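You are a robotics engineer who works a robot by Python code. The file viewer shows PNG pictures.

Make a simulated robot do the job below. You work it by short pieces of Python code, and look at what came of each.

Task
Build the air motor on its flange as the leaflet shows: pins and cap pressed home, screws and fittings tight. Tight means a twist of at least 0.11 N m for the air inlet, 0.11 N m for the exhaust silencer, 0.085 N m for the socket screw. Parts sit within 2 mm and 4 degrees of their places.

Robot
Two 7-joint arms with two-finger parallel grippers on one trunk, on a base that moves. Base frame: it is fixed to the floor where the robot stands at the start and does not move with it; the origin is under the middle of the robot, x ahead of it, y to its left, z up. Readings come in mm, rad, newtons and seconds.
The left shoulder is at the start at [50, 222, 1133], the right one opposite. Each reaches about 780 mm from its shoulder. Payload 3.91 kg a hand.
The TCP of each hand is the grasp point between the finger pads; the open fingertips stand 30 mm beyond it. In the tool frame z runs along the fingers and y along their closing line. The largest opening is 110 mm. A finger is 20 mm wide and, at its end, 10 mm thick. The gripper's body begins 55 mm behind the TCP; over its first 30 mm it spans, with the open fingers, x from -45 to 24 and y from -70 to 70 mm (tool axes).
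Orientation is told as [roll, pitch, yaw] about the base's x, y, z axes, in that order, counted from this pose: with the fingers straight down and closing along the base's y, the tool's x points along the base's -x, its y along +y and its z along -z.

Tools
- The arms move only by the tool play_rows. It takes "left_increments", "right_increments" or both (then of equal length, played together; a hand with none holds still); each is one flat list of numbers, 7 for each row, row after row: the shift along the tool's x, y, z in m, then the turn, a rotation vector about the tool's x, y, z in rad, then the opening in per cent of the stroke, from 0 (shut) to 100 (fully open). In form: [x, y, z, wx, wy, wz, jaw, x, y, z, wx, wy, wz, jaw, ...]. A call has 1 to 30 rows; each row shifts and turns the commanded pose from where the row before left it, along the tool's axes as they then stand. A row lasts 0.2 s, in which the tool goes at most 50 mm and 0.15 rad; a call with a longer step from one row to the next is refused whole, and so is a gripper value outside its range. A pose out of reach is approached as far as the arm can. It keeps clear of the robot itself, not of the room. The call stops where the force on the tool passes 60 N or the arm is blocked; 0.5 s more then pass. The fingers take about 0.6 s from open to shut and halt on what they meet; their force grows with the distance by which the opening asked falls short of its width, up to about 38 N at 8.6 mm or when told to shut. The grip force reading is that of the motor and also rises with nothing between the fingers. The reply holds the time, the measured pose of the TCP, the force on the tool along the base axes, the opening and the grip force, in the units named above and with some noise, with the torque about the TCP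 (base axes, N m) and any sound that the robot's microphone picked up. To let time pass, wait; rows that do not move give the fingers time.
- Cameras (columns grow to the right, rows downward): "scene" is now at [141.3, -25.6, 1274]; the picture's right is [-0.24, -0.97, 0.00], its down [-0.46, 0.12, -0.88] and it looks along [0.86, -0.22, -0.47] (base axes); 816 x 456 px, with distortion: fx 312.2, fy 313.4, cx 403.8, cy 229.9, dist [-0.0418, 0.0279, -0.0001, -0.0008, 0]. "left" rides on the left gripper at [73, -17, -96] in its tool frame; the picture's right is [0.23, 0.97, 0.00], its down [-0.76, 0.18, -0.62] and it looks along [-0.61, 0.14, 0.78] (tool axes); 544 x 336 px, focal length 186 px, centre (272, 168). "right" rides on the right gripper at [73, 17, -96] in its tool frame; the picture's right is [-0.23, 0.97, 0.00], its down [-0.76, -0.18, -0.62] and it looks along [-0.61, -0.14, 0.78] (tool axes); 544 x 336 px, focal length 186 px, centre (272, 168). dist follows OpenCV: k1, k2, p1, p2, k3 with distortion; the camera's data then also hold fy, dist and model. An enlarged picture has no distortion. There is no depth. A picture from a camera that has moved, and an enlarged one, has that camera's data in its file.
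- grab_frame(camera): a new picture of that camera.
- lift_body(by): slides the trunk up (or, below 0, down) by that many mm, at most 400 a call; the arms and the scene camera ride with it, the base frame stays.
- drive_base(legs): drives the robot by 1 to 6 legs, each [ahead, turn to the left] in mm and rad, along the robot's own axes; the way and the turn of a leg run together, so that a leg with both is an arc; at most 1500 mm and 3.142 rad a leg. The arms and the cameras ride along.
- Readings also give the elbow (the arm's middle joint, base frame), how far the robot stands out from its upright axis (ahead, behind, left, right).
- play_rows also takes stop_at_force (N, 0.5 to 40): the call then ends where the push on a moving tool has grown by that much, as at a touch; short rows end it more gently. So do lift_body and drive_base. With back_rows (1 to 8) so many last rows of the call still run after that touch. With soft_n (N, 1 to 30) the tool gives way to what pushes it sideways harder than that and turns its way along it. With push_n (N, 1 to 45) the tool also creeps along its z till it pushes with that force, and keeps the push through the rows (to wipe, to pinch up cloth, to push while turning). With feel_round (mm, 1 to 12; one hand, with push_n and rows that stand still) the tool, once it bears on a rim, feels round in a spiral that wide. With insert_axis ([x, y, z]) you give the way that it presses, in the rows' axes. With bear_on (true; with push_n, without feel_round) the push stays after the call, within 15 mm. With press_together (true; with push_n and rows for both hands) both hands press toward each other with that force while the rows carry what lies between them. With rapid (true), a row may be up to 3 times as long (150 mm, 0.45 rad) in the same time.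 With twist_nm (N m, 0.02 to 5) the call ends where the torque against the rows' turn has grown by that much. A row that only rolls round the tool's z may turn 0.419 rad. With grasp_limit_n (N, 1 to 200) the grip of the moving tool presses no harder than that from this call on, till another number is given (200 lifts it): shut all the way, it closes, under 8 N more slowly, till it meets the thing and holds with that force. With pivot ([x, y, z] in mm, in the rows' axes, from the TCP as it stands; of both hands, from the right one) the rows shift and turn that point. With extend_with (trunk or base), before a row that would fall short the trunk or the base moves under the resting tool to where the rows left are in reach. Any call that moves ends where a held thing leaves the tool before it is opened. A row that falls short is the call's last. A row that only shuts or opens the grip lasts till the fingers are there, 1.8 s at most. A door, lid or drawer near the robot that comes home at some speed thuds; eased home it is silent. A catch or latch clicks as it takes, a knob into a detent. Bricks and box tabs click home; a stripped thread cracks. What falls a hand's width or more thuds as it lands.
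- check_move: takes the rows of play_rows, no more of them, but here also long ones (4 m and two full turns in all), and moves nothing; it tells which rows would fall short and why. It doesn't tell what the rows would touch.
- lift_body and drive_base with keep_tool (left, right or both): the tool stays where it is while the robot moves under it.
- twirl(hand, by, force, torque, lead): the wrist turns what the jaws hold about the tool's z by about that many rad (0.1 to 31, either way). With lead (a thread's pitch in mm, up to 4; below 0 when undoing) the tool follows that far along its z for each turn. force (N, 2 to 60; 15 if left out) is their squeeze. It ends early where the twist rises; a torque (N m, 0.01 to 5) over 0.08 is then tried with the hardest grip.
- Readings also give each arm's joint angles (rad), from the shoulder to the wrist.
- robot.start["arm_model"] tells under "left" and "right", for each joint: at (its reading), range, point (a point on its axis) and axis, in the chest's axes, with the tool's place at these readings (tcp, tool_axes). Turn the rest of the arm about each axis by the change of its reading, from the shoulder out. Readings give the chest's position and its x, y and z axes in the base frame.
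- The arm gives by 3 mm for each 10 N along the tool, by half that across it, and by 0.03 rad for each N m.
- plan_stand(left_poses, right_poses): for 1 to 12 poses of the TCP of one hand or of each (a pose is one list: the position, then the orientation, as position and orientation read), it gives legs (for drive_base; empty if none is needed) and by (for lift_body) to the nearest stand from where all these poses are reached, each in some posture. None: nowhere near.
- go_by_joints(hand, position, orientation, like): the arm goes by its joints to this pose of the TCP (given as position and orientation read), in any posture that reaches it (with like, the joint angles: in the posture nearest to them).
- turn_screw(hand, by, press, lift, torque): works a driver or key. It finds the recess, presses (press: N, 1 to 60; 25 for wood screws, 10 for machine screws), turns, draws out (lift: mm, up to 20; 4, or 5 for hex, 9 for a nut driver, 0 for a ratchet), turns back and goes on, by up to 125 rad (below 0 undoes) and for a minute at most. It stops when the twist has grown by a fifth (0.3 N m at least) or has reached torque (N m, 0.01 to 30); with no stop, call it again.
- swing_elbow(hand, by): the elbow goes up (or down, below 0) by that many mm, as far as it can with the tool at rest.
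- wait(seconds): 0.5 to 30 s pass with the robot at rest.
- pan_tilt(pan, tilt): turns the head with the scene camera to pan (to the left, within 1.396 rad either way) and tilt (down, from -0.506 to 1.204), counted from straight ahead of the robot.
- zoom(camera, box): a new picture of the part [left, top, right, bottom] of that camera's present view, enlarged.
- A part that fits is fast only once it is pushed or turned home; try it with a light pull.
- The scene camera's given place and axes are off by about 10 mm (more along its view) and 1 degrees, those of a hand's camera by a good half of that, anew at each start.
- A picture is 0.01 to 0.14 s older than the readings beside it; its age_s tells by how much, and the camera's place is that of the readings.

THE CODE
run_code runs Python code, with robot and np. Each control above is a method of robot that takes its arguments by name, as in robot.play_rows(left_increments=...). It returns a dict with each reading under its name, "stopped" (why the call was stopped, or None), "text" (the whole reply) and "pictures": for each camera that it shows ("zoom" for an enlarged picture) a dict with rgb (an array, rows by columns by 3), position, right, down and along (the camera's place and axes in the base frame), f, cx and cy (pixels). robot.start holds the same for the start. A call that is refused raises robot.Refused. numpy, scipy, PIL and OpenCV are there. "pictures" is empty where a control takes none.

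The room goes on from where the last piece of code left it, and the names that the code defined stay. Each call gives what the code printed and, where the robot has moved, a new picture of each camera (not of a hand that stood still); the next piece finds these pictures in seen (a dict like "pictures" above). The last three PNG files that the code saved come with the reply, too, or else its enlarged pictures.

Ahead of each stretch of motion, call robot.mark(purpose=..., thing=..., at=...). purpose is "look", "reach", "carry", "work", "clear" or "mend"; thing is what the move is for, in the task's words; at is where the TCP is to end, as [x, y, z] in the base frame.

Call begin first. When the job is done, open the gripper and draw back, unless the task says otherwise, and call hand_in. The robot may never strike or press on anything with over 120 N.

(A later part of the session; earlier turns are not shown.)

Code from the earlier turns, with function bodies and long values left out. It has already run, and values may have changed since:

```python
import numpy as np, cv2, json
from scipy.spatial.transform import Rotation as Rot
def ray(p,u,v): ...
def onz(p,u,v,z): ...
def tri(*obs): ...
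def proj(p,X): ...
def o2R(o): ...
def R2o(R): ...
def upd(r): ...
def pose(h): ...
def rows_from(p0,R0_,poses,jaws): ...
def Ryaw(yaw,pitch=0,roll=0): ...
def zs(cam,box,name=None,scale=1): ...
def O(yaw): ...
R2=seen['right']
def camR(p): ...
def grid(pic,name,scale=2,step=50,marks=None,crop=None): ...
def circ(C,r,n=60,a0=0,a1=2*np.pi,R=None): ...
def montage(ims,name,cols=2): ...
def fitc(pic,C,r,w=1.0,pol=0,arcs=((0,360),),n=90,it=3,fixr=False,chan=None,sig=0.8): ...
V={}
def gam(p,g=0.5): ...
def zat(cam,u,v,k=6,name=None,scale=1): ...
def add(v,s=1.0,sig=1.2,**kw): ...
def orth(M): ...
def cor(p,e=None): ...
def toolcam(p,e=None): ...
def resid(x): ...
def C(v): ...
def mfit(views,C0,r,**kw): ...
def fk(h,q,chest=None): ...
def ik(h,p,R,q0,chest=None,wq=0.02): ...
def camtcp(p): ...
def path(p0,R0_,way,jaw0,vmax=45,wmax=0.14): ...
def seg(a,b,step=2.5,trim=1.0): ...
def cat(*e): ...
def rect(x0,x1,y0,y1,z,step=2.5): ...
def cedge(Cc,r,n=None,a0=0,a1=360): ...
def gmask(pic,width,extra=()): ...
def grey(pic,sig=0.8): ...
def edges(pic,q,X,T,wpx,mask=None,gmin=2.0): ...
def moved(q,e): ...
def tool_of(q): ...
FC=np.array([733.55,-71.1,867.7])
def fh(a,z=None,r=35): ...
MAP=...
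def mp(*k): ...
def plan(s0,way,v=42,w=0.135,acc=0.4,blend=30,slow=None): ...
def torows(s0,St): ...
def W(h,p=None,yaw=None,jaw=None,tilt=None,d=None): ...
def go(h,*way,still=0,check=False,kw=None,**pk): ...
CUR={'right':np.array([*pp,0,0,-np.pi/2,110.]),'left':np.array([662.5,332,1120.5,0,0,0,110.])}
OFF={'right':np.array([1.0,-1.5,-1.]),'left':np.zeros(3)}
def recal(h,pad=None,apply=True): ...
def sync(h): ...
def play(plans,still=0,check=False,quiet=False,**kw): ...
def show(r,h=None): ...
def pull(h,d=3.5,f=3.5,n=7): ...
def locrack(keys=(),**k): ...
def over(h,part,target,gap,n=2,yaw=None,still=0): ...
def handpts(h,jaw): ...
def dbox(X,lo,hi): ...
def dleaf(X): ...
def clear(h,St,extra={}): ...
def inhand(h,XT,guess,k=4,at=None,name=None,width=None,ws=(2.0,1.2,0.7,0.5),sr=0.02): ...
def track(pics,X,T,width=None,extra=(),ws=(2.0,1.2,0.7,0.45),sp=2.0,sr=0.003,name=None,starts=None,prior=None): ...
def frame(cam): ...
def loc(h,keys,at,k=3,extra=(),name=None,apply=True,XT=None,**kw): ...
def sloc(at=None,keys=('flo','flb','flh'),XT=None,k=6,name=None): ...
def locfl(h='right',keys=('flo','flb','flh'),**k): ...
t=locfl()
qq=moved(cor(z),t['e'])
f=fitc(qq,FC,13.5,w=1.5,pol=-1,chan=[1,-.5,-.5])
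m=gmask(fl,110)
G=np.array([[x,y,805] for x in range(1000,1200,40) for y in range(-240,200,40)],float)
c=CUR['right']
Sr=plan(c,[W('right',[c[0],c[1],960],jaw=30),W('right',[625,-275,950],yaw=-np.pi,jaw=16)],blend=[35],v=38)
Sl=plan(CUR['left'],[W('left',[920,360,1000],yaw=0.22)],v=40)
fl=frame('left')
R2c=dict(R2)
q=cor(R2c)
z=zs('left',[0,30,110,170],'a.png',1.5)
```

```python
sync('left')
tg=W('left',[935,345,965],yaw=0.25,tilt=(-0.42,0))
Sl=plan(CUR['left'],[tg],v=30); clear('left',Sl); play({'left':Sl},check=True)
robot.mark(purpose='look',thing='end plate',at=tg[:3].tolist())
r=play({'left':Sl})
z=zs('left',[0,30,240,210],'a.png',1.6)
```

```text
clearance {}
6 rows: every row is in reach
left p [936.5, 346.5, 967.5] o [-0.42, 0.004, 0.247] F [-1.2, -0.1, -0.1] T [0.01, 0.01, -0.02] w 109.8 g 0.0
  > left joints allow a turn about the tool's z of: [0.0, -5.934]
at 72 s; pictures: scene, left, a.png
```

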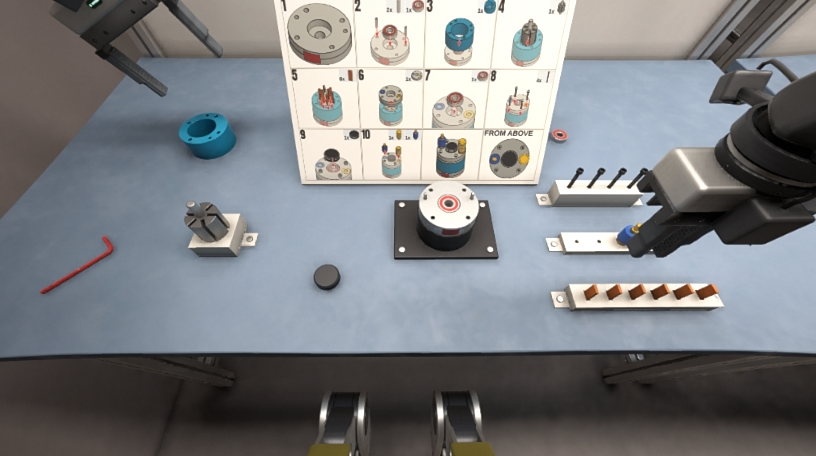

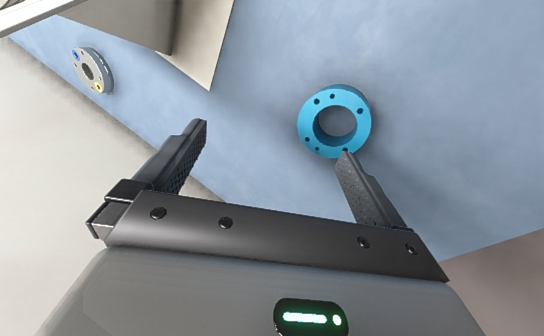

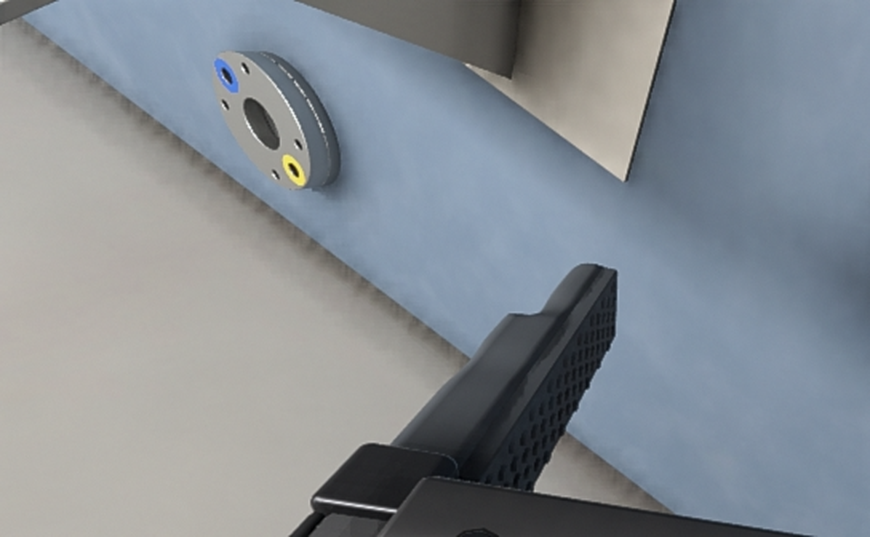

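```python
RC=np.array([933.5,367.3,837.9])
def ringE(Cc,ang,z=0):
    a=lambda d,r: np.array(Cc)+[r*np.cos(np.radians(ang+d)),r*np.sin(np.radians(ang+d)),0]
    return cat(cedge(Cc,42.9),cedge(a(180,3),26.05),*[cedge(a(d,35),3.4,14) for d in (45,135,225,315)],*[cedge(a(d,35),2.9,12) for d in (75,-75)])
MAP['ring']=ringE(RC,-66.9)
t=loc('left',('ring',),[RC],k=[3.5],name='b.png')
fl=frame('left'); z=zat('left',92,70,k=6); V['l_ep']=z; qq=moved(cor(z),t['e']); QEP=qq
X=onz(qq,*proj(qq,onz(moved(cor(fl),t['e']),88,70,815)),815); print(X)
f=fitc(qq,X,42.7,w=5,arcs=((-60,150),)); print(f['C'],f['r'],f['res'])
f=fitc(qq,X,16.5,w=4,pol=1); print(f['C'],f['r'],f['res'])
grid(z,'a.png',2,marks=[proj(qq,circ(f['C'],42.7)),proj(qq,circ(f['C'],16.5)),(proj(qq,circ(f['C']-[0,0,18],43)),(255,0,0))])
q=moved(cor(fl),t['e'])
for uv in ((210,91),(170,53),(163,47),(112,72+40),(10,38),(60,12),(100,2)): print(uv,onz(q,*uv,797).round())
```

```text
loc left [936.93 346.19 966.85] [-0.419  0.003  0.255] -cur [1.9 1.2 1.9] -read [ 0.4 -0.3 -0.6] n 297 inl 0.8
[1147.258  -98.555  815.   ]
[1150.087  -96.675  815.   ] 40.472175665104686 0.21361318025189746
[1152.116 -100.472  815.   ] 16.380784113240054 0.10614666596892874
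(210, 91) [1021.  173.  797.]
(170, 53) [1008.   83.  797.]
(163, 47) [1007.   68.  797.]
(112, 112) [1238.  -67.  797.]
(10, 38) [1252. -410.  797.]
(60, 12) [1082. -184.  797.]
(100, 2) [1010.  -71.  797.]
at 72 s; pictures: b.png, a.png
```

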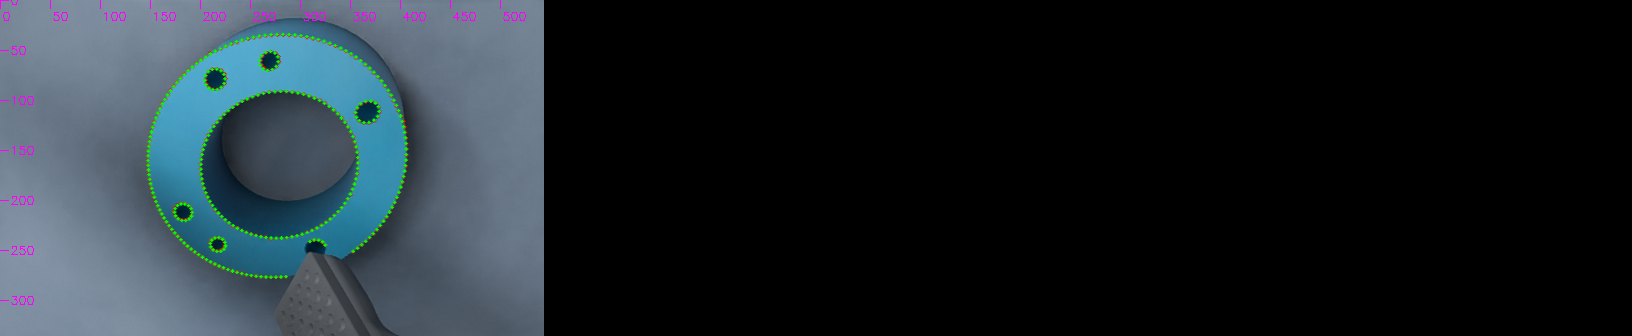

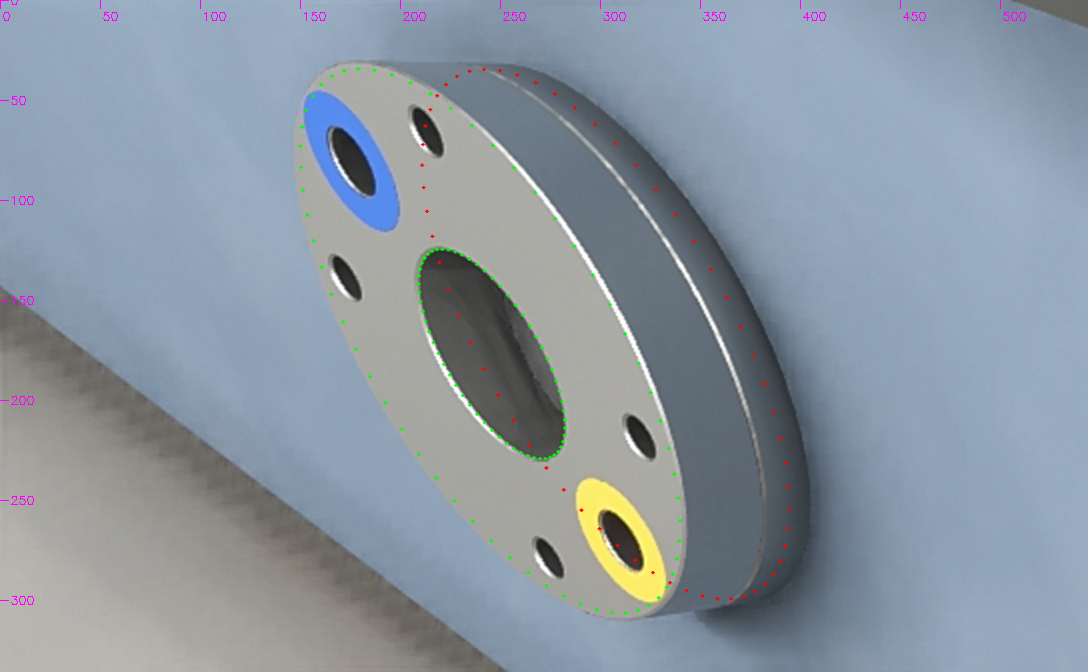

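```python
YG=np.radians(23.1)
robot.mark(purpose='reach',thing='cylinder ring',at=[RC[0],RC[1],843])
CUR['left'][3:6]=[-0.42,0.003,0.25]
Sl=plan(CUR['left'],[W('left',[RC[0],RC[1],915],yaw=YG),W('left',[RC[0],RC[1],880],yaw=YG)],v=30,blend=[20]); clear('left',Sl); play({'left':Sl},check=True)
r=play({'left':Sl})
t=loc('left',('ring',),[RC,RC],k=[2,3]); print(t['R'].T@(RC-t['p']))
z=t['pics'][0]; q=t['q'][0]
grid(z,'a.png',1.5,marks=[proj(q,MAP['ring'][0])])
```

```text
clearance {}
7 rows: every row is in reach
left p [932.7, 367.8, 881.5] o [-0.001, 0.002, 0.404] F [0.0, -0.1, 0.3] T [-0.02, -0.03, 0.01] w 109.8 g 0.0
  > left joints allow a turn about the tool's z of: [0.349, -5.585]
loc left [933.11 367.13 880.5 ] [ 0.001 -0.     0.413] -cur [-0.4 -0.2  0.5] -read [ 0.4 -0.7 -1. ] n 638 inl 0.79
[-0.413 -0.035 42.6  ]
at 74 s; pictures: scene, left, a.png
```

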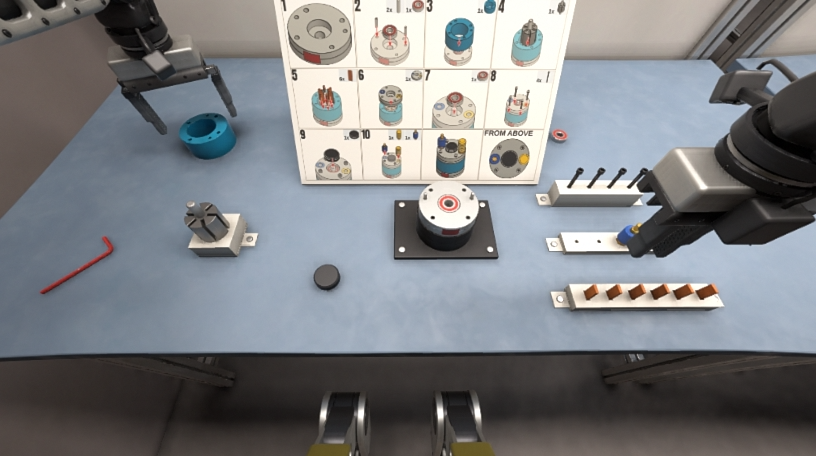

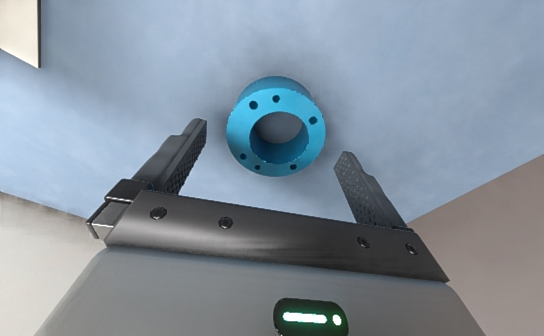

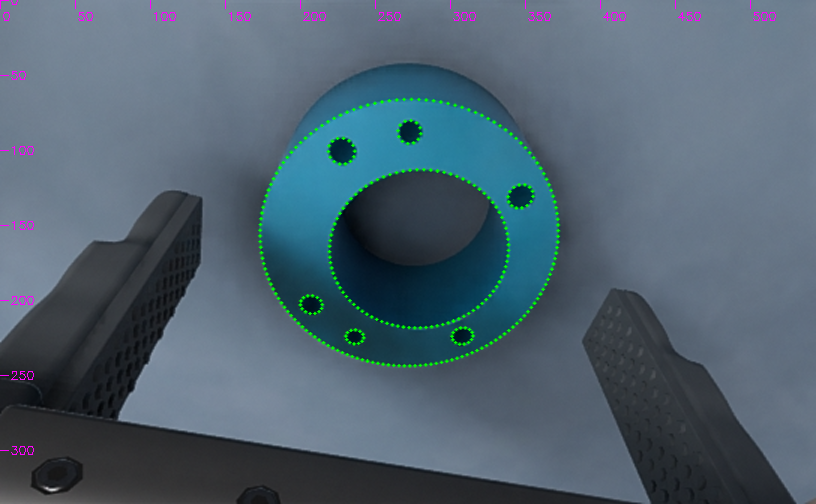

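```python
St=plan(CUR['left'],[W('left',[RC[0],RC[1],846],jaw=98)],v=22); s2=St[-1].copy(); s2[6]=0
r=play({'left':np.concatenate([St,[St[-1],s2,s2]])})
# part frame for inhand: x = tool x, y = -tool y, z up
def pang(yaw_tool,ang_world): return ang_world-np.degrees(yaw_tool)-180
A0=pang(0.413,-66.9); RE=ringE([0,0,0],A0)
rp,rr=inhand('left',RE,np.array([0,0,8.]),k=2,name='a.png',ws=(2.5,1.5,0.8,0.5))
print(A0)
```

```text
left p [933.4, 368.3, 847.1] o [-0.001, 0.002, 0.404] F [1.0, -0.1, 0.2] T [-0.08, 0.02, -0.01] w 84.5 g 37.8
  > left joints allow a turn about the tool's z of: [0.175, -5.585]
inhand [0.73 0.01 8.13] rot deg [ 0.18 -0.14  0.29] n 263 inl 0.82
-270.56315693890303
at 76 s; pictures: scene, left, a.png
```

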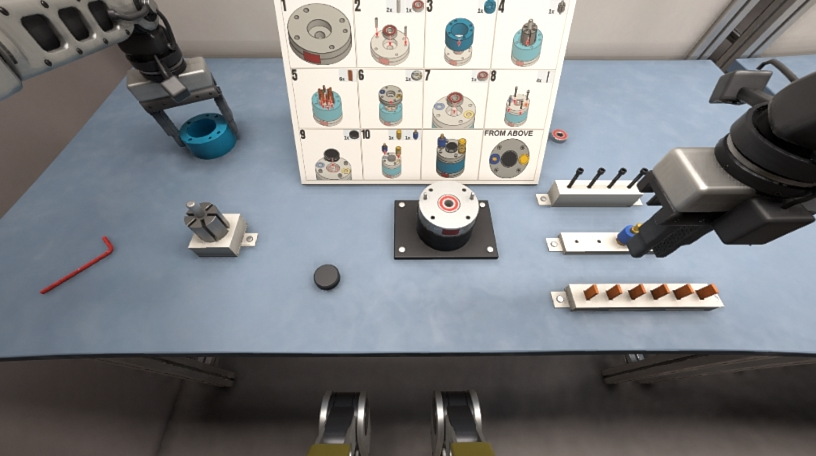

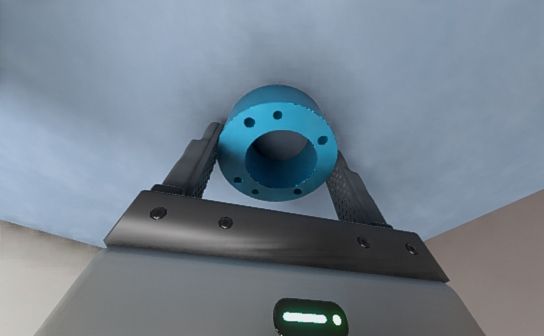

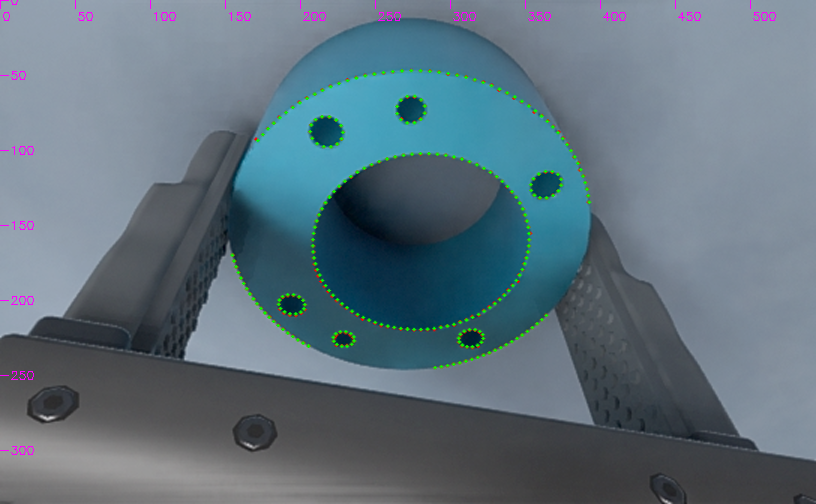

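```python
src10=r'''
def fitm(fn,x0,views,ws=(2.0,1.2,0.7,0.45),sig=None,name=None,scale=1,cols=2):
    """fit the parameters of an edge model fn(x)->(X,T) in views [(pic,q,mask)]"""
    x0=np.array(x0,float); x=x0.copy(); sig=np.full(len(x),5.) if sig is None else np.array(sig,float); n_=len(x)
    for w in ws:
        X,T=fn(x); M=[]
        for p,q,m in views:
            sc=p['f']/np.median((X-q['position'])@q['along']); m_=(p,q,sc)+edges(p,q,X,T,max(2,w*sc),m)
            if len(m_[3]): M.append(m_)
        def f(x):
            X=fn(x)[0]; return np.concatenate([np.sum((np.atleast_2d(proj(q,X[i]))-uv)*n,1)/sc for p,q,sc,i,uv,n in M])
        for it in range(5):
            r0=f(x); J=np.stack([(f(x+np.eye(n_)[k]*0.01)-r0)/0.01 for k in range(n_)],1)
            wt=1/(1+(r0/max(0.1,w*0.3))**2)/0.35**2; Pw=np.diag(1/sig**2)
            x=x-np.linalg.solve(J.T@(J*wt[:,None])+Pw,J.T@(wt*r0)+Pw@(x-x0))
    res=f(x); print('fit',x.round(2),'n',len(res),'inl',round(float((np.abs(res)<0.2).mean()),2))
    if name: montage([grid(p,None,scale,marks=[(uv,(255,0,0)),np.atleast_2d(proj(q,fn(x)[0][i]))]) for p,q,sc,i,uv,n in M],name,cols=min(cols,len(M)))
    return x
def segn(a,b,n):
    a=np.array(a,float); b=np.array(b,float); t=(b-a)/np.linalg.norm(b-a); return a+(b-a)*np.linspace(0.04,0.96,n)[:,None],np.tile(t,(n,1))
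def rectn(x0,x1,y0,y1,z,n=30):
    c=[[x0,y0,z],[x1,y0,z],[x1,y1,z],[x0,y1,z]]; return cat(*[segn(c[i],c[(i+1)%4],n) for i in range(4)])
'''
open('h10.py','w').write(src10); exec(src10)
print(tri((C('s2_fl'),709,437),(C('r2_fl'),41,70),(C('s0_fl'),631,402)),tri((C('s2_fl'),93,101),(C('l2_fl'),521,317),(C('s0_fl'),194,297)))
YR=np.radians(90.85); rbot=rp+[0,0,40.2]; tg=FC+[0,0,22]-Ryaw(YR)@rbot
robot.mark(purpose='carry',thing='cylinder ring',at=(tg-[0,0,22]).tolist())
c=CUR['left']
St=plan(c,[W('left',[c[0]-5,c[1],975],jaw=0),W('left',[760,260,985],yaw=0.9,jaw=0),W('left',[tg[0],tg[1]+10,975],yaw=YR,jaw=0),W('left',tg,yaw=YR,jaw=0)],blend=[70,90,30],v=40)
clear('left',St); print('ring bottom z',[(s[:3]-[0,0,48]).round().tolist() for s in St]); play({'left':St},check=True)
```

```text
(array([ 679.662, -151.231,  803.457]), [0.56, 0.9, 0.48]) (array([787.894,   9.261, 803.1  ]), [1.14, 2.3, 1.27])
clearance {}
ring bottom z [[933.0, 367.0, 806.0], [932.0, 367.0, 829.0], [931.0, 367.0, 866.0], [921.0, 362.0, 903.0], [894.0, 345.0, 926.0], [861.0, 324.0, 931.0], [828.0, 303.0, 933.0], [798.0, 278.0, 934.0], [775.0, 246.0, 935.0], [760.0, 210.0, 935.0], [753.0, 171.0, 934.0], [749.0, 132.0, 933.0], [746.0, 93.0, 932.0], [743.0, 54.0, 931.0], [740.0, 14.0, 929.0], [736.0, -25.0, 928.0], [734.0, -60.0, 919.0], [734.0, -68.0, 898.0], [734.0, -70.0, 890.0]]
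19 rows: every row is in reach
at 76 s; pictures: scene
```

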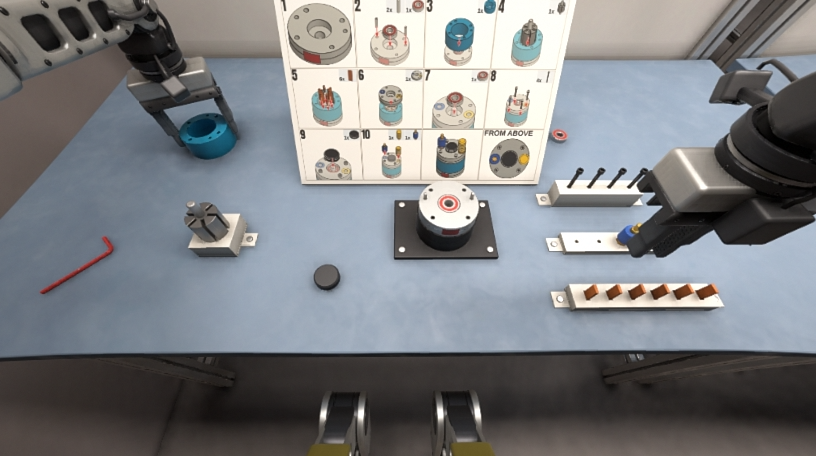

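```python
r=play({'left':St},still=1)
# plate outline: far silhouettes are top edges, near ones bottom edges
def plateE(x): return rectn(x[0],x[1],x[2],x[3],x[4])
xp=fitm(plateE,[679.7,787.7,-151.2,9.0,804.5],[(V[k],C(k),None) for k in ('s2_fl','r2_fl','l2_fl')],ws=(1.5,1,0.6),name='b.png',cols=3)
rp,rr=inhand('left',RE,rp,k=2)
heldR=[np.concatenate([circ(rp,43.5,24),circ(rp+[0,0,40.5],43.5,24)])]
z=zat('left',272,75,k=2.2); grid(z,'a.png',1.5)
```

```text
left p [733.8, -68.9, 936.4] o [0.003, 0.0, 1.585] F [-0.9, 1.4, -3.7] T [0.0, 0.01, 0.01] w 84.5 g 37.8
  > left joints allow a turn about the tool's z of: [2.793, -3.142]
fit [ 680.17  789.06 -150.46    9.02  804.76] n 251 inl 0.56
inhand [0.76 0.01 8.1 ] rot deg [0.32 0.01 0.29] n 264 inl 0.8
at 80 s; pictures: scene, left, a.png
```

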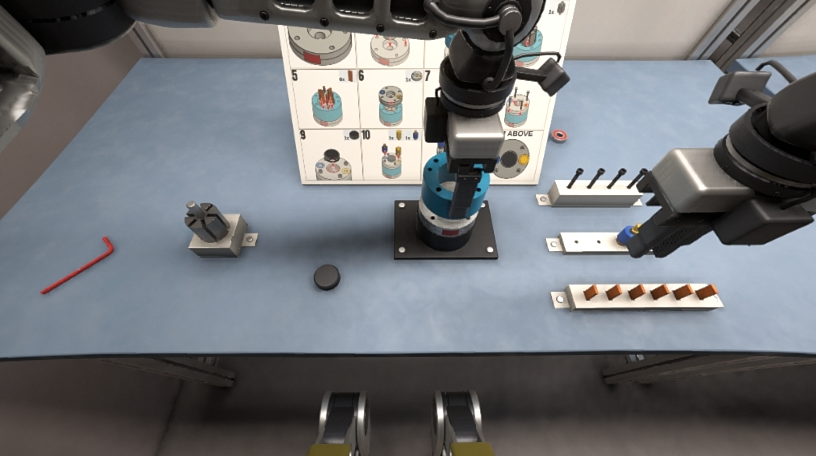

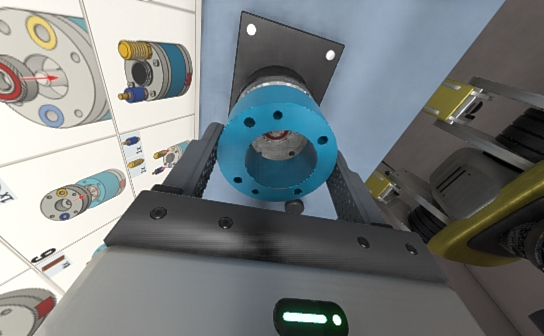

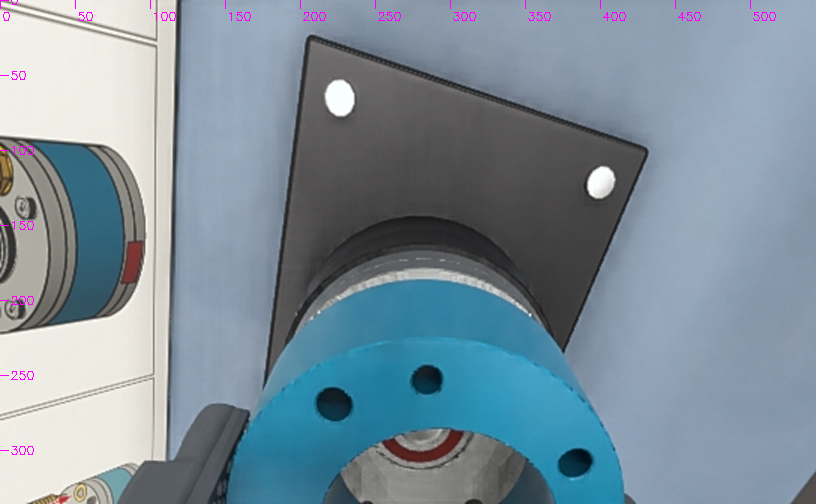

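```python
def annulus(Cc,ri,ro,hh,ecc=(0,0,0),n=20):
    out=[]
    for k in range(n):
        a=2*np.pi*np.array([k,k+1.02])/n; D=np.stack([np.cos(a),np.sin(a),0*a],1)
        P_=np.concatenate([Cc+np.array(ecc)+ri*D,Cc+ro*1.013*D]); out.append(np.concatenate([P_,P_+[0,0,hh]]))
    return out
heldR=annulus(rp,25.6,43.3,40.5,ecc=(0,3,0))
RV=[np.array([x,y,808.2]) for x in (690.6,775.95) for y in (-3.5,-138.65)]
for v in ('r2_fl','s2_fl'): print([(f['C'].round(2),round(f['r'],2)) for f in [fitc(C(v),p,4.8,w=1.2,pol=-1) for p in (RV[1],RV[3])]])
MAP['riv']=cat(*[cedge(p,4.7,20) for p in RV]); MAP['seal']=cat(cedge(FC+[0.05,0.1,-0.1],13.45),cedge(FC+[0.05,0.1,-0.1],9.3))
MAP['pintops']=cat(*[cedge(fh(a,FC[2]+11),1.6,10) for a in (75,-75)])
t=loc('left',('flo','flh','seal','riv','pintops'),[FC+[0,10,0],FC+[0,-43,0],RV[1],RV[3]],k=[5,4,6,6],extra=heldR,name='a.png')
def ringerr(t):
    Pw=t['p']+t['R']@(rp+Rot.from_rotvec(rr).apply([0,0,40.2])); an=A0-np.degrees(rr[2])+np.degrees(t['o'][2])+180
    print('ring bottom - flange',(Pw-FC).round(2),'angle',round((an+180)%360-180,2)); return Pw-FC,(an+180)%360-180
ringerr(t)
qs=sloc(FC+[0,0,10],XT=cat(MAP['riv'],cedge(FC,42.75,None,110,250),MAP['flh']),k=4.5)
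z=zat('scene',*proj(cor(frame('scene')),FC+[0,0,25]),k=4.5); qs=moved(cor(z),np.concatenate([qs['position']-cor(z)['position'],[0,0,0]]))
Pt=t['p']+t['R']@rp
grid(z,'b.png',1.5,crop=[200,0,620,453],marks=[proj(qs,ringE(Pt,0)[0][::2]),(proj(qs,cedge(Pt-[0,0,40.2],43,40,90,270)[0]),(255,0,0)),(proj(qs,cedge(FC,42.75,40,90,270)[0]),(255,255,0))])
```

```text
[(array([ 691.88, -138.49,  808.2 ]), 4.39), (array([ 777.26, -138.58,  808.2 ]), 4.59)]
[(array([ 690.92, -138.73,  808.2 ]), 4.44), (array([ 776.31, -138.71,  808.2 ]), 4.59)]
loc left [734.82 -72.79 935.53] [ 0.005 -0.001  1.585] -cur [ 1.3 -2.4 -2.5] -read [ 1.  -3.9 -0.9] n 132 inl 0.58
ring bottom - flange [ 1.25 -2.39 19.53] angle -0.06
scene [ 0.46  0.04 -0.65] n 131 inl 0.9
at 80 s; pictures: a.png, b.png
```

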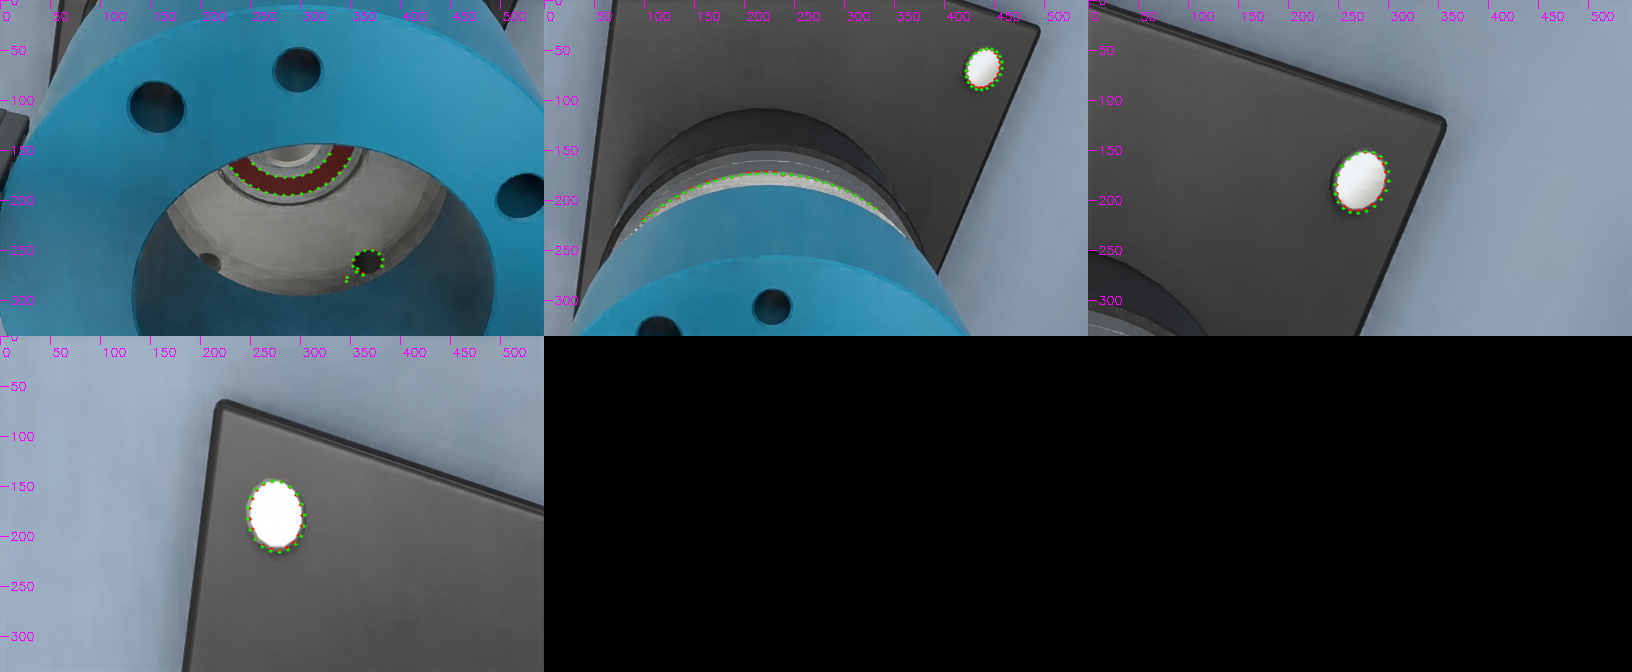

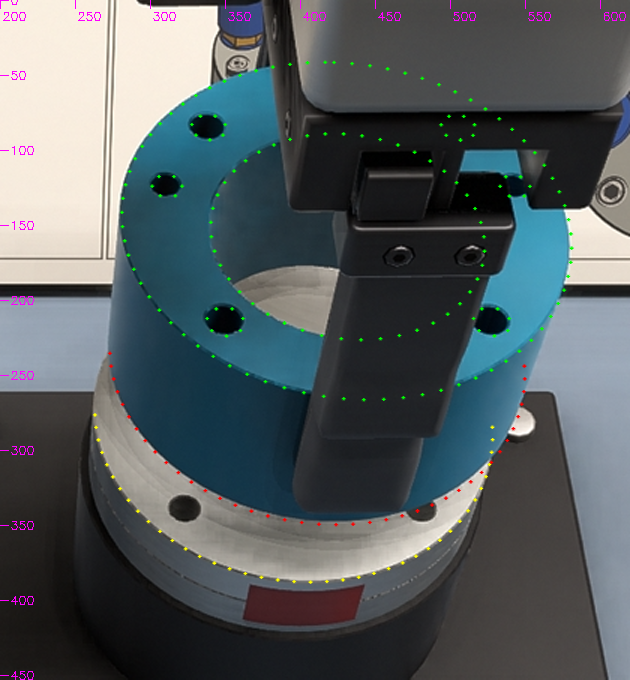

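```python
MAP['riv']=cat(*[cedge(p+[0.3,0,0.1],4.35,20) for p in RV])
def ringloc():
    t=loc('left',('flo','flh','seal','riv'),[FC+[0,10,0],FC+[0,-43,0],RV[1],RV[3]],k=[5,4,6,6],extra=heldR)
    e,an=ringerr(t)
    z=zat('scene',*proj(cor(frame('scene')),FC+[0,0,25]),k=4.5); ts=track([z],*cat(MAP['riv'],cedge(FC,42.75,None,110,250)),sr=0.001,sp=1.5); qs=ts['q'][0]
    Pt=t['p']+t['R']@rp
    m=np.zeros(z['rgb'].shape[:2],np.uint8)
    for b in (np.array([[x,y,zz] for x in (-45,25) for y in (-62,62) for zz in (-110,-54)]),np.array([[x,y,zz] for x in (-13,13) for y in (42,60) for zz in (-55,30)])):
        cv2.fillConvexPoly(m,cv2.convexHull(proj(qs,b@t['R'].T+t['p']).astype(np.int32)),1)
    x=fitm(lambda x: ringE([x[0],x[1],Pt[2]],x[2]),[Pt[0],Pt[1],0],[(z,qs,m>0)],ws=(1.2,0.7,0.45)); print('scene minus hand',x[:2]-Pt[:2],'angle',x[2])
    return t,e,an
over('left',rp+[0,0,40.2],FC,13.5,yaw=YR)
t,e,an=ringloc()
grid(t['pics'][0],'a.png',0.5,step=0)
```

```text
loc left [733.53 -70.71 931.14] [ 0.005 -0.003  1.583] -cur [-0.  -0.4  1.6] -read [ 2.  -2.4 -2.5] n 146 inl 0.8
ring bottom - flange [-0.04 -0.25 15.13] angle -0.16
fit [733.31 -71.03   0.03] n 93 inl 0.69
scene minus hand [-0.171  0.415] angle 0.030705785809068492
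at 81 s; pictures: scene, left, a.png
```

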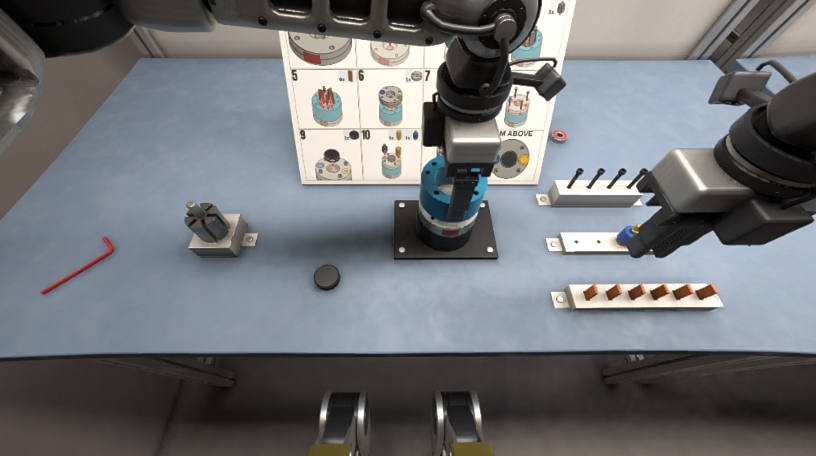

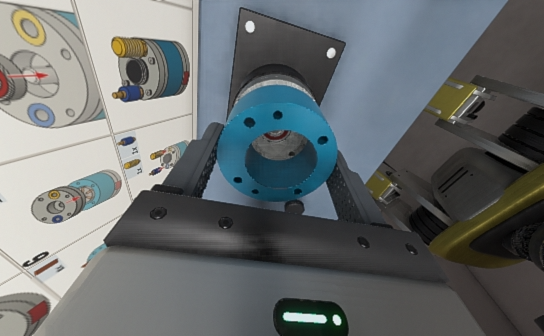

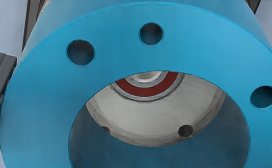

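```python
def down(h,d,f=8,step=2.0,dxy=(0,0)):
    n=int(np.ceil(d/step)); s=CUR[h]
    St=np.array([s+np.array([dxy[0]*min(1,i+1),dxy[1]*min(1,i+1),-d*(i+1)/n,0,0,0,0]) for i in range(n)])
    z0=pose(h)[0][2]; r=play({h:St},still=1,stop_at_force=f); print('went down',round(z0-pose(h)[0][2],1)); return r
robot.mark(purpose='carry',thing='cylinder ring',at=[FC[0],FC[1],916])
r=down('left',19,f=9,step=2)
t=loc('left',('flo','flh','seal','riv'),[FC+[0,10,0],FC+[0,-43,0],RV[1],RV[3]],k=[5,4,6,6],extra=heldR); ringerr(t)
z=zat('scene',*proj(cor(frame('scene')),FC+[0,0,15]),k=6); grid(z,'a.png',1,crop=[180,0,640,453])
```

```text
left p [732.3, -68.1, 917.0] o [0.002, 0.002, 1.582] F [1.9, -3.0, 3.8] T [0.04, 0.01, -0.03] w 84.5 g 38.0
  > left joints allow a turn about the tool's z of: [2.793, -3.142]
went down 16.6
loc left [733.12 -69.75 915.51] [0.001 0.001 1.583] -cur [-0.4  1.   3.4] -read [ 0.8 -1.7 -1.5] n 102 inl 0.86
ring bottom - flange [-0.24  0.55 -0.49] angle -0.15
at 83 s; pictures: scene, left, a.png
```

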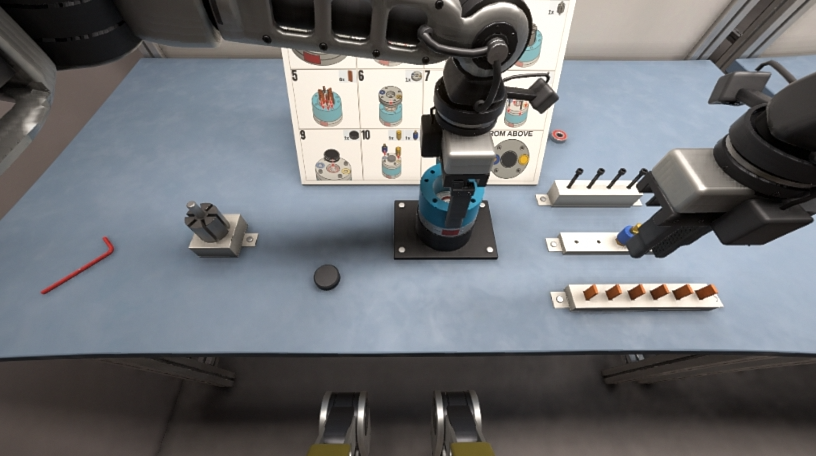

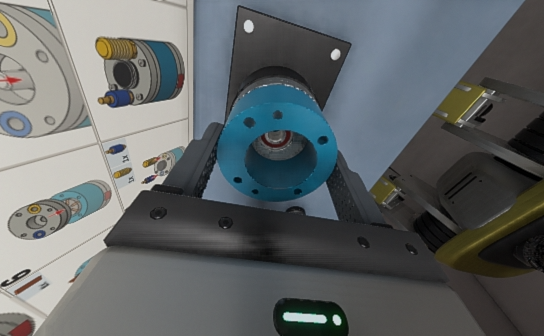

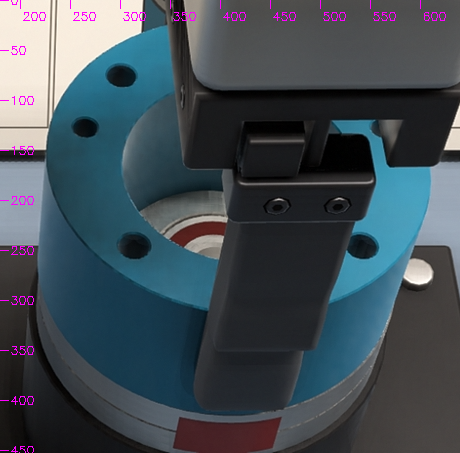

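```python
V['body_l']=zat('left',445,170,k=1.7); V['body_r']=zat('right',190,195,k=3)
ql=moved(cor(V['body_l']),t['e']); qr=cor(V['body_r'])
def gl(z):  # lines on the plane y = const
    return []
mk=[]
for y,col in ((0,(255,0,0)),(130,(0,255,0))):
    for x in (400,440,480): mk.append((proj(ql,np.array([[x,y,zz] for zz in range(500,1001,50)],float)),col))
montage([grid(gam(V['body_l'],0.6),None,1.6),grid(gam(V['body_r'],0.6),None,1.6)],'a.png')
print(ql['position'],qr['position'])
```

```text
[ 756.818 -146.101 1016.272] [ 696.529 -289.426 1042.558]
at 83 s; pictures: a.png
```

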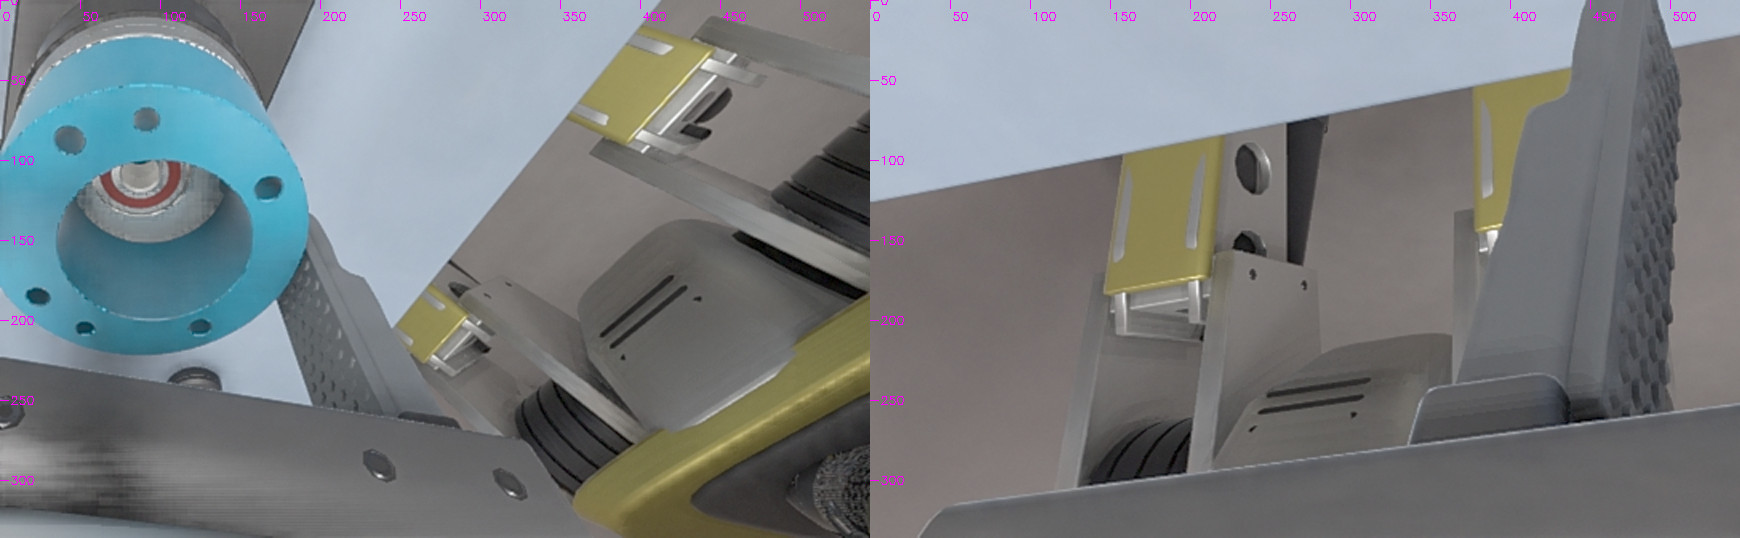

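```python
for n,a,b in (('thigh out',(428,362),(234,293)),('thigh in',(470,318),(340,277)),('bolt1',(487,295),(383,273)),('bolt2',(508,284),(434,285)),('mark L',(624,357),(383,429)),('mark R',(697,299),(484,415)),('slot L',(604,333),(397,393)),('slot R',(672,278),(498,380))):
    X,e=tri((ql,a[0]/1.6,a[1]/1.6),(qr,b[0]/1.6,b[1]/1.6)); print(n,(X-[339,0,0]).round(),e)
qs=cor(frame('scene'))
for n,uv in (('yellow top',(330,445)),('knee',(345,392)),('knee out',(320,410))):
    print(n,[(onz(qs,*uv,zz)-[339,0,0]).round().tolist() for zz in (400,500,600)])
for o in ([0,0,0],[0,0,1.57]):
    print(robot.plan_stand(right_poses=[[1150,-98,835]+o])['text'])
print(robot.plan_stand(right_poses=[[1140,-115,823]+R2o(Rot.from_euler('yz',[-1.05,1.0]).as_matrix()@Ryaw(np.pi)).tolist()])['text'])
```

```text
thigh out [ 50. 140. 698.] [1.09, 1.09]
thigh in [ 32.  90. 682.] [0.21, 0.21]
bolt1 [ 25.  68. 675.] [1.6, 1.6]
bolt2 [-19.  69. 645.] [2.03, 2.03]
mark L [ 15.  27. 781.] [1.71, 1.71]
mark R [ 13. -28. 779.] [1.75, 1.75]
slot L [ 22.  22. 765.] [1.87, 1.87]
slot R [ 13. -29. 759.] [1.22, 1.22]
yellow top [[87.0, 155.0, 400.0], [92.0, 136.0, 500.0], [96.0, 117.0, 600.0]]
knee [[192.0, 131.0, 400.0], [184.0, 115.0, 500.0], [175.0, 99.0, 600.0]]
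knee out [[155.0, 186.0, 400.0], [151.0, 163.0, 500.0], [147.0, 140.0, 600.0]]
legs: [[1125.0, 0.0]]
by: 0.0
legs: [[1125.0, 0.0]]
by: 0.0
legs: [[0.0, -1.571], [150.0, 0.0], [0.0, 2.618]]
by: -200.0
at 83 s; pictures: scene
```

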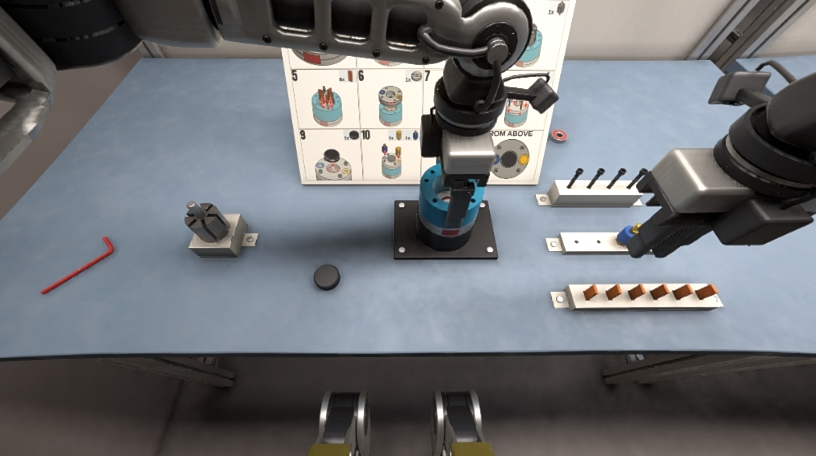

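```python
def rotorE(x):
    cx,cy,cz,ang,r,ri,hw=x; Cc=np.array([cx,cy,cz]); E=[]
    for k in range(6):
        a=np.radians(ang+60*k); u=np.array([np.cos(a),np.sin(a),0]); v=np.array([-u[1],u[0],0])
        E+=[segn(Cc+u*(ri+0.5)+v*s*hw,Cc+u*(r-0.8)+v*s*hw,8) for s in (1,-1)]+[segn(Cc+u*ri-v*hw*.7,Cc+u*ri+v*hw*.7,3)]
        E.append(cedge(Cc,r,12,ang+60*k+9,ang+60*k+55))
    return cat(*E)
xr=fitm(rotorE,[713.6,279.8,868,30,22.6,9,2.3],[(V[k],C(k),None) for k in ('s2_rot','l2_rot','s0_rotor')],ws=(1.5,1,0.6,0.45),sig=[2,2,2,3,1,1,.5])
p=C('l2_rot'); grid(p,'a.png',2,crop=[140,90,360,300],marks=[proj(p,rotorE(xr)[0]),(proj(p,circ([xr[0],xr[1],893],6,30)),(255,0,0))])
robot.mark(purpose='reach',thing='rotor',at=[xr[0],xr[1],903])
c=CUR['left']; c[2]-=2; s0=W('left',jaw=104)
St=np.concatenate([[s0,s0],plan(s0,[W('left',[c[0],c[1],975],jaw=104),W('left',[xr[0],xr[1]-30,975],yaw=np.pi/2,jaw=40),W('left',[xr[0],xr[1],938],yaw=np.pi/2,jaw=28)],blend=[28,40],v=40)])
clear('left',St); print(St[:6,:3].round())
r=play({'left':St})
MAP['rotor0']=rotorE(xr); MAP['stand']=rect(683.8,743.9,249.9,309.8,827.9)
t=loc('left',('rotor0','stand'),[xr[:3],xr[:3]],k=[2.5,5]); print(t['R'].T@(xr[:3]-t['p']))
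```

```text
fit [714.3  280.16 867.74  29.94  22.2    8.86   2.49] n 513 inl 0.54
clearance {'rotor': 15}
[[733. -70. 914.]
 [733. -70. 914.]
 [733. -70. 921.]
 [733. -70. 945.]
 [732. -52. 974.]
 [730. -12. 975.]]
left p [712.6, 283.3, 939.9] o [0.0, -0.003, 1.565] F [-0.5, 0.2, -0.7] T [-0.01, -0.01, 0.03] w 27.7 g 0.0
  > left joints allow a turn about the tool's z of: [2.269, -3.665]
loc left [714.49 282.93 938.42] [ 0.008 -0.     1.567] -cur [0.2 2.8 0.4] -read [ 1.9 -0.4 -1.5] n 468 inl 0.68
[ 2.802 -0.377 70.682]
at 88 s; pictures: scene, left, a.png
```

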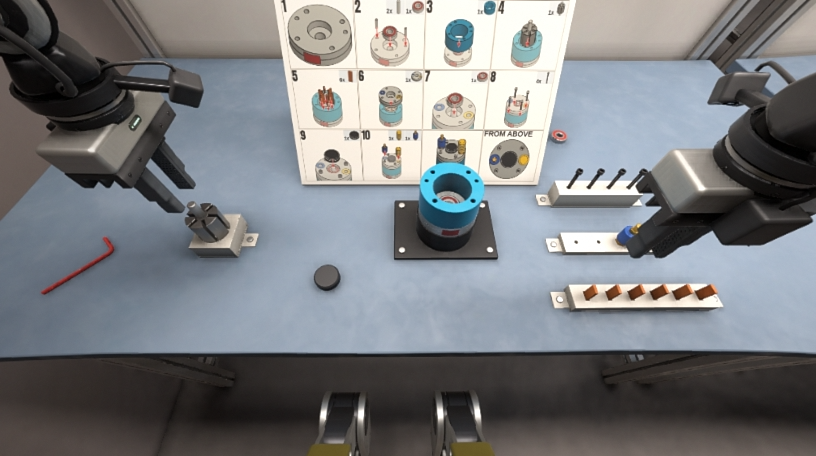

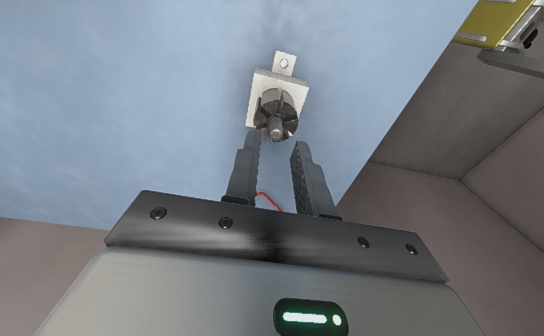

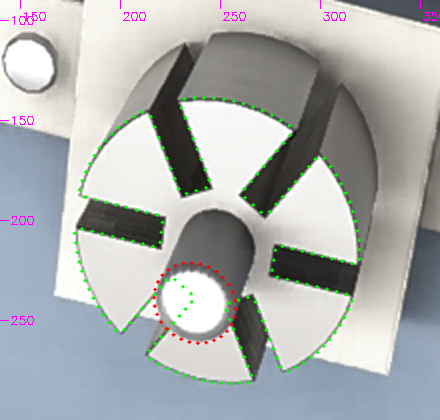

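```python
OFF['left']=np.array([1.2,-1.2,-1.3])
RT=xr[:3].copy()
r=go('left',W('left',[RT[0],RT[1],903.5],jaw=24),v=22)
t=loc('left',('rotor0','stand'),[xr[:3],xr[:3]],k=[2.2,4]); print(t['R'].T@(RT-t['p']))
s1=W('left',[RT[0],RT[1],902.7],jaw=16); s2=s1.copy(); s2[6]=0
r=play({'left':np.array([s1,s2,s2])})
RoE=rotorE([0,0,0,pang(t['o'][2],30),22.3,8.9,2.45]); RoA=pang(t['o'][2],30)
op,orr=inhand('left',RoE,np.array([0,0,35.]),k=4,name='a.png',ws=(1.5,1,0.7,0.5))
```

```text
left p [713.3, 280.8, 904.1] o [0.0, -0.003, 1.565] F [0.1, -0.5, -0.2] T [-0.03, 0.02, -0.01] w 25.2 g 0.1
  > left joints allow a turn about the tool's z of: [2.269, -3.665]
loc left [715.57 280.   903.29] [ 0.007 -0.002  1.567] -cur [ 1.3 -0.2 -0.2] -read [ 2.3 -0.8 -0.8] n 284 inl 0.64
[-0.071  1.004 35.563]
left p [713.2, 281.5, 904.2] o [-0.002, -0.003, 1.565] F [-0.3, 0.5, 2.4] T [0.03, -0.03, -0.01] w 10.9 g 37.9
  > left joints allow a turn about the tool's z of: [2.269, -3.665]
inhand [-0.2   0.13 36.35] rot deg [ 0.97  5.92 -1.17] n 71 inl 0.68
at 90 s; pictures: scene, left, a.png
```

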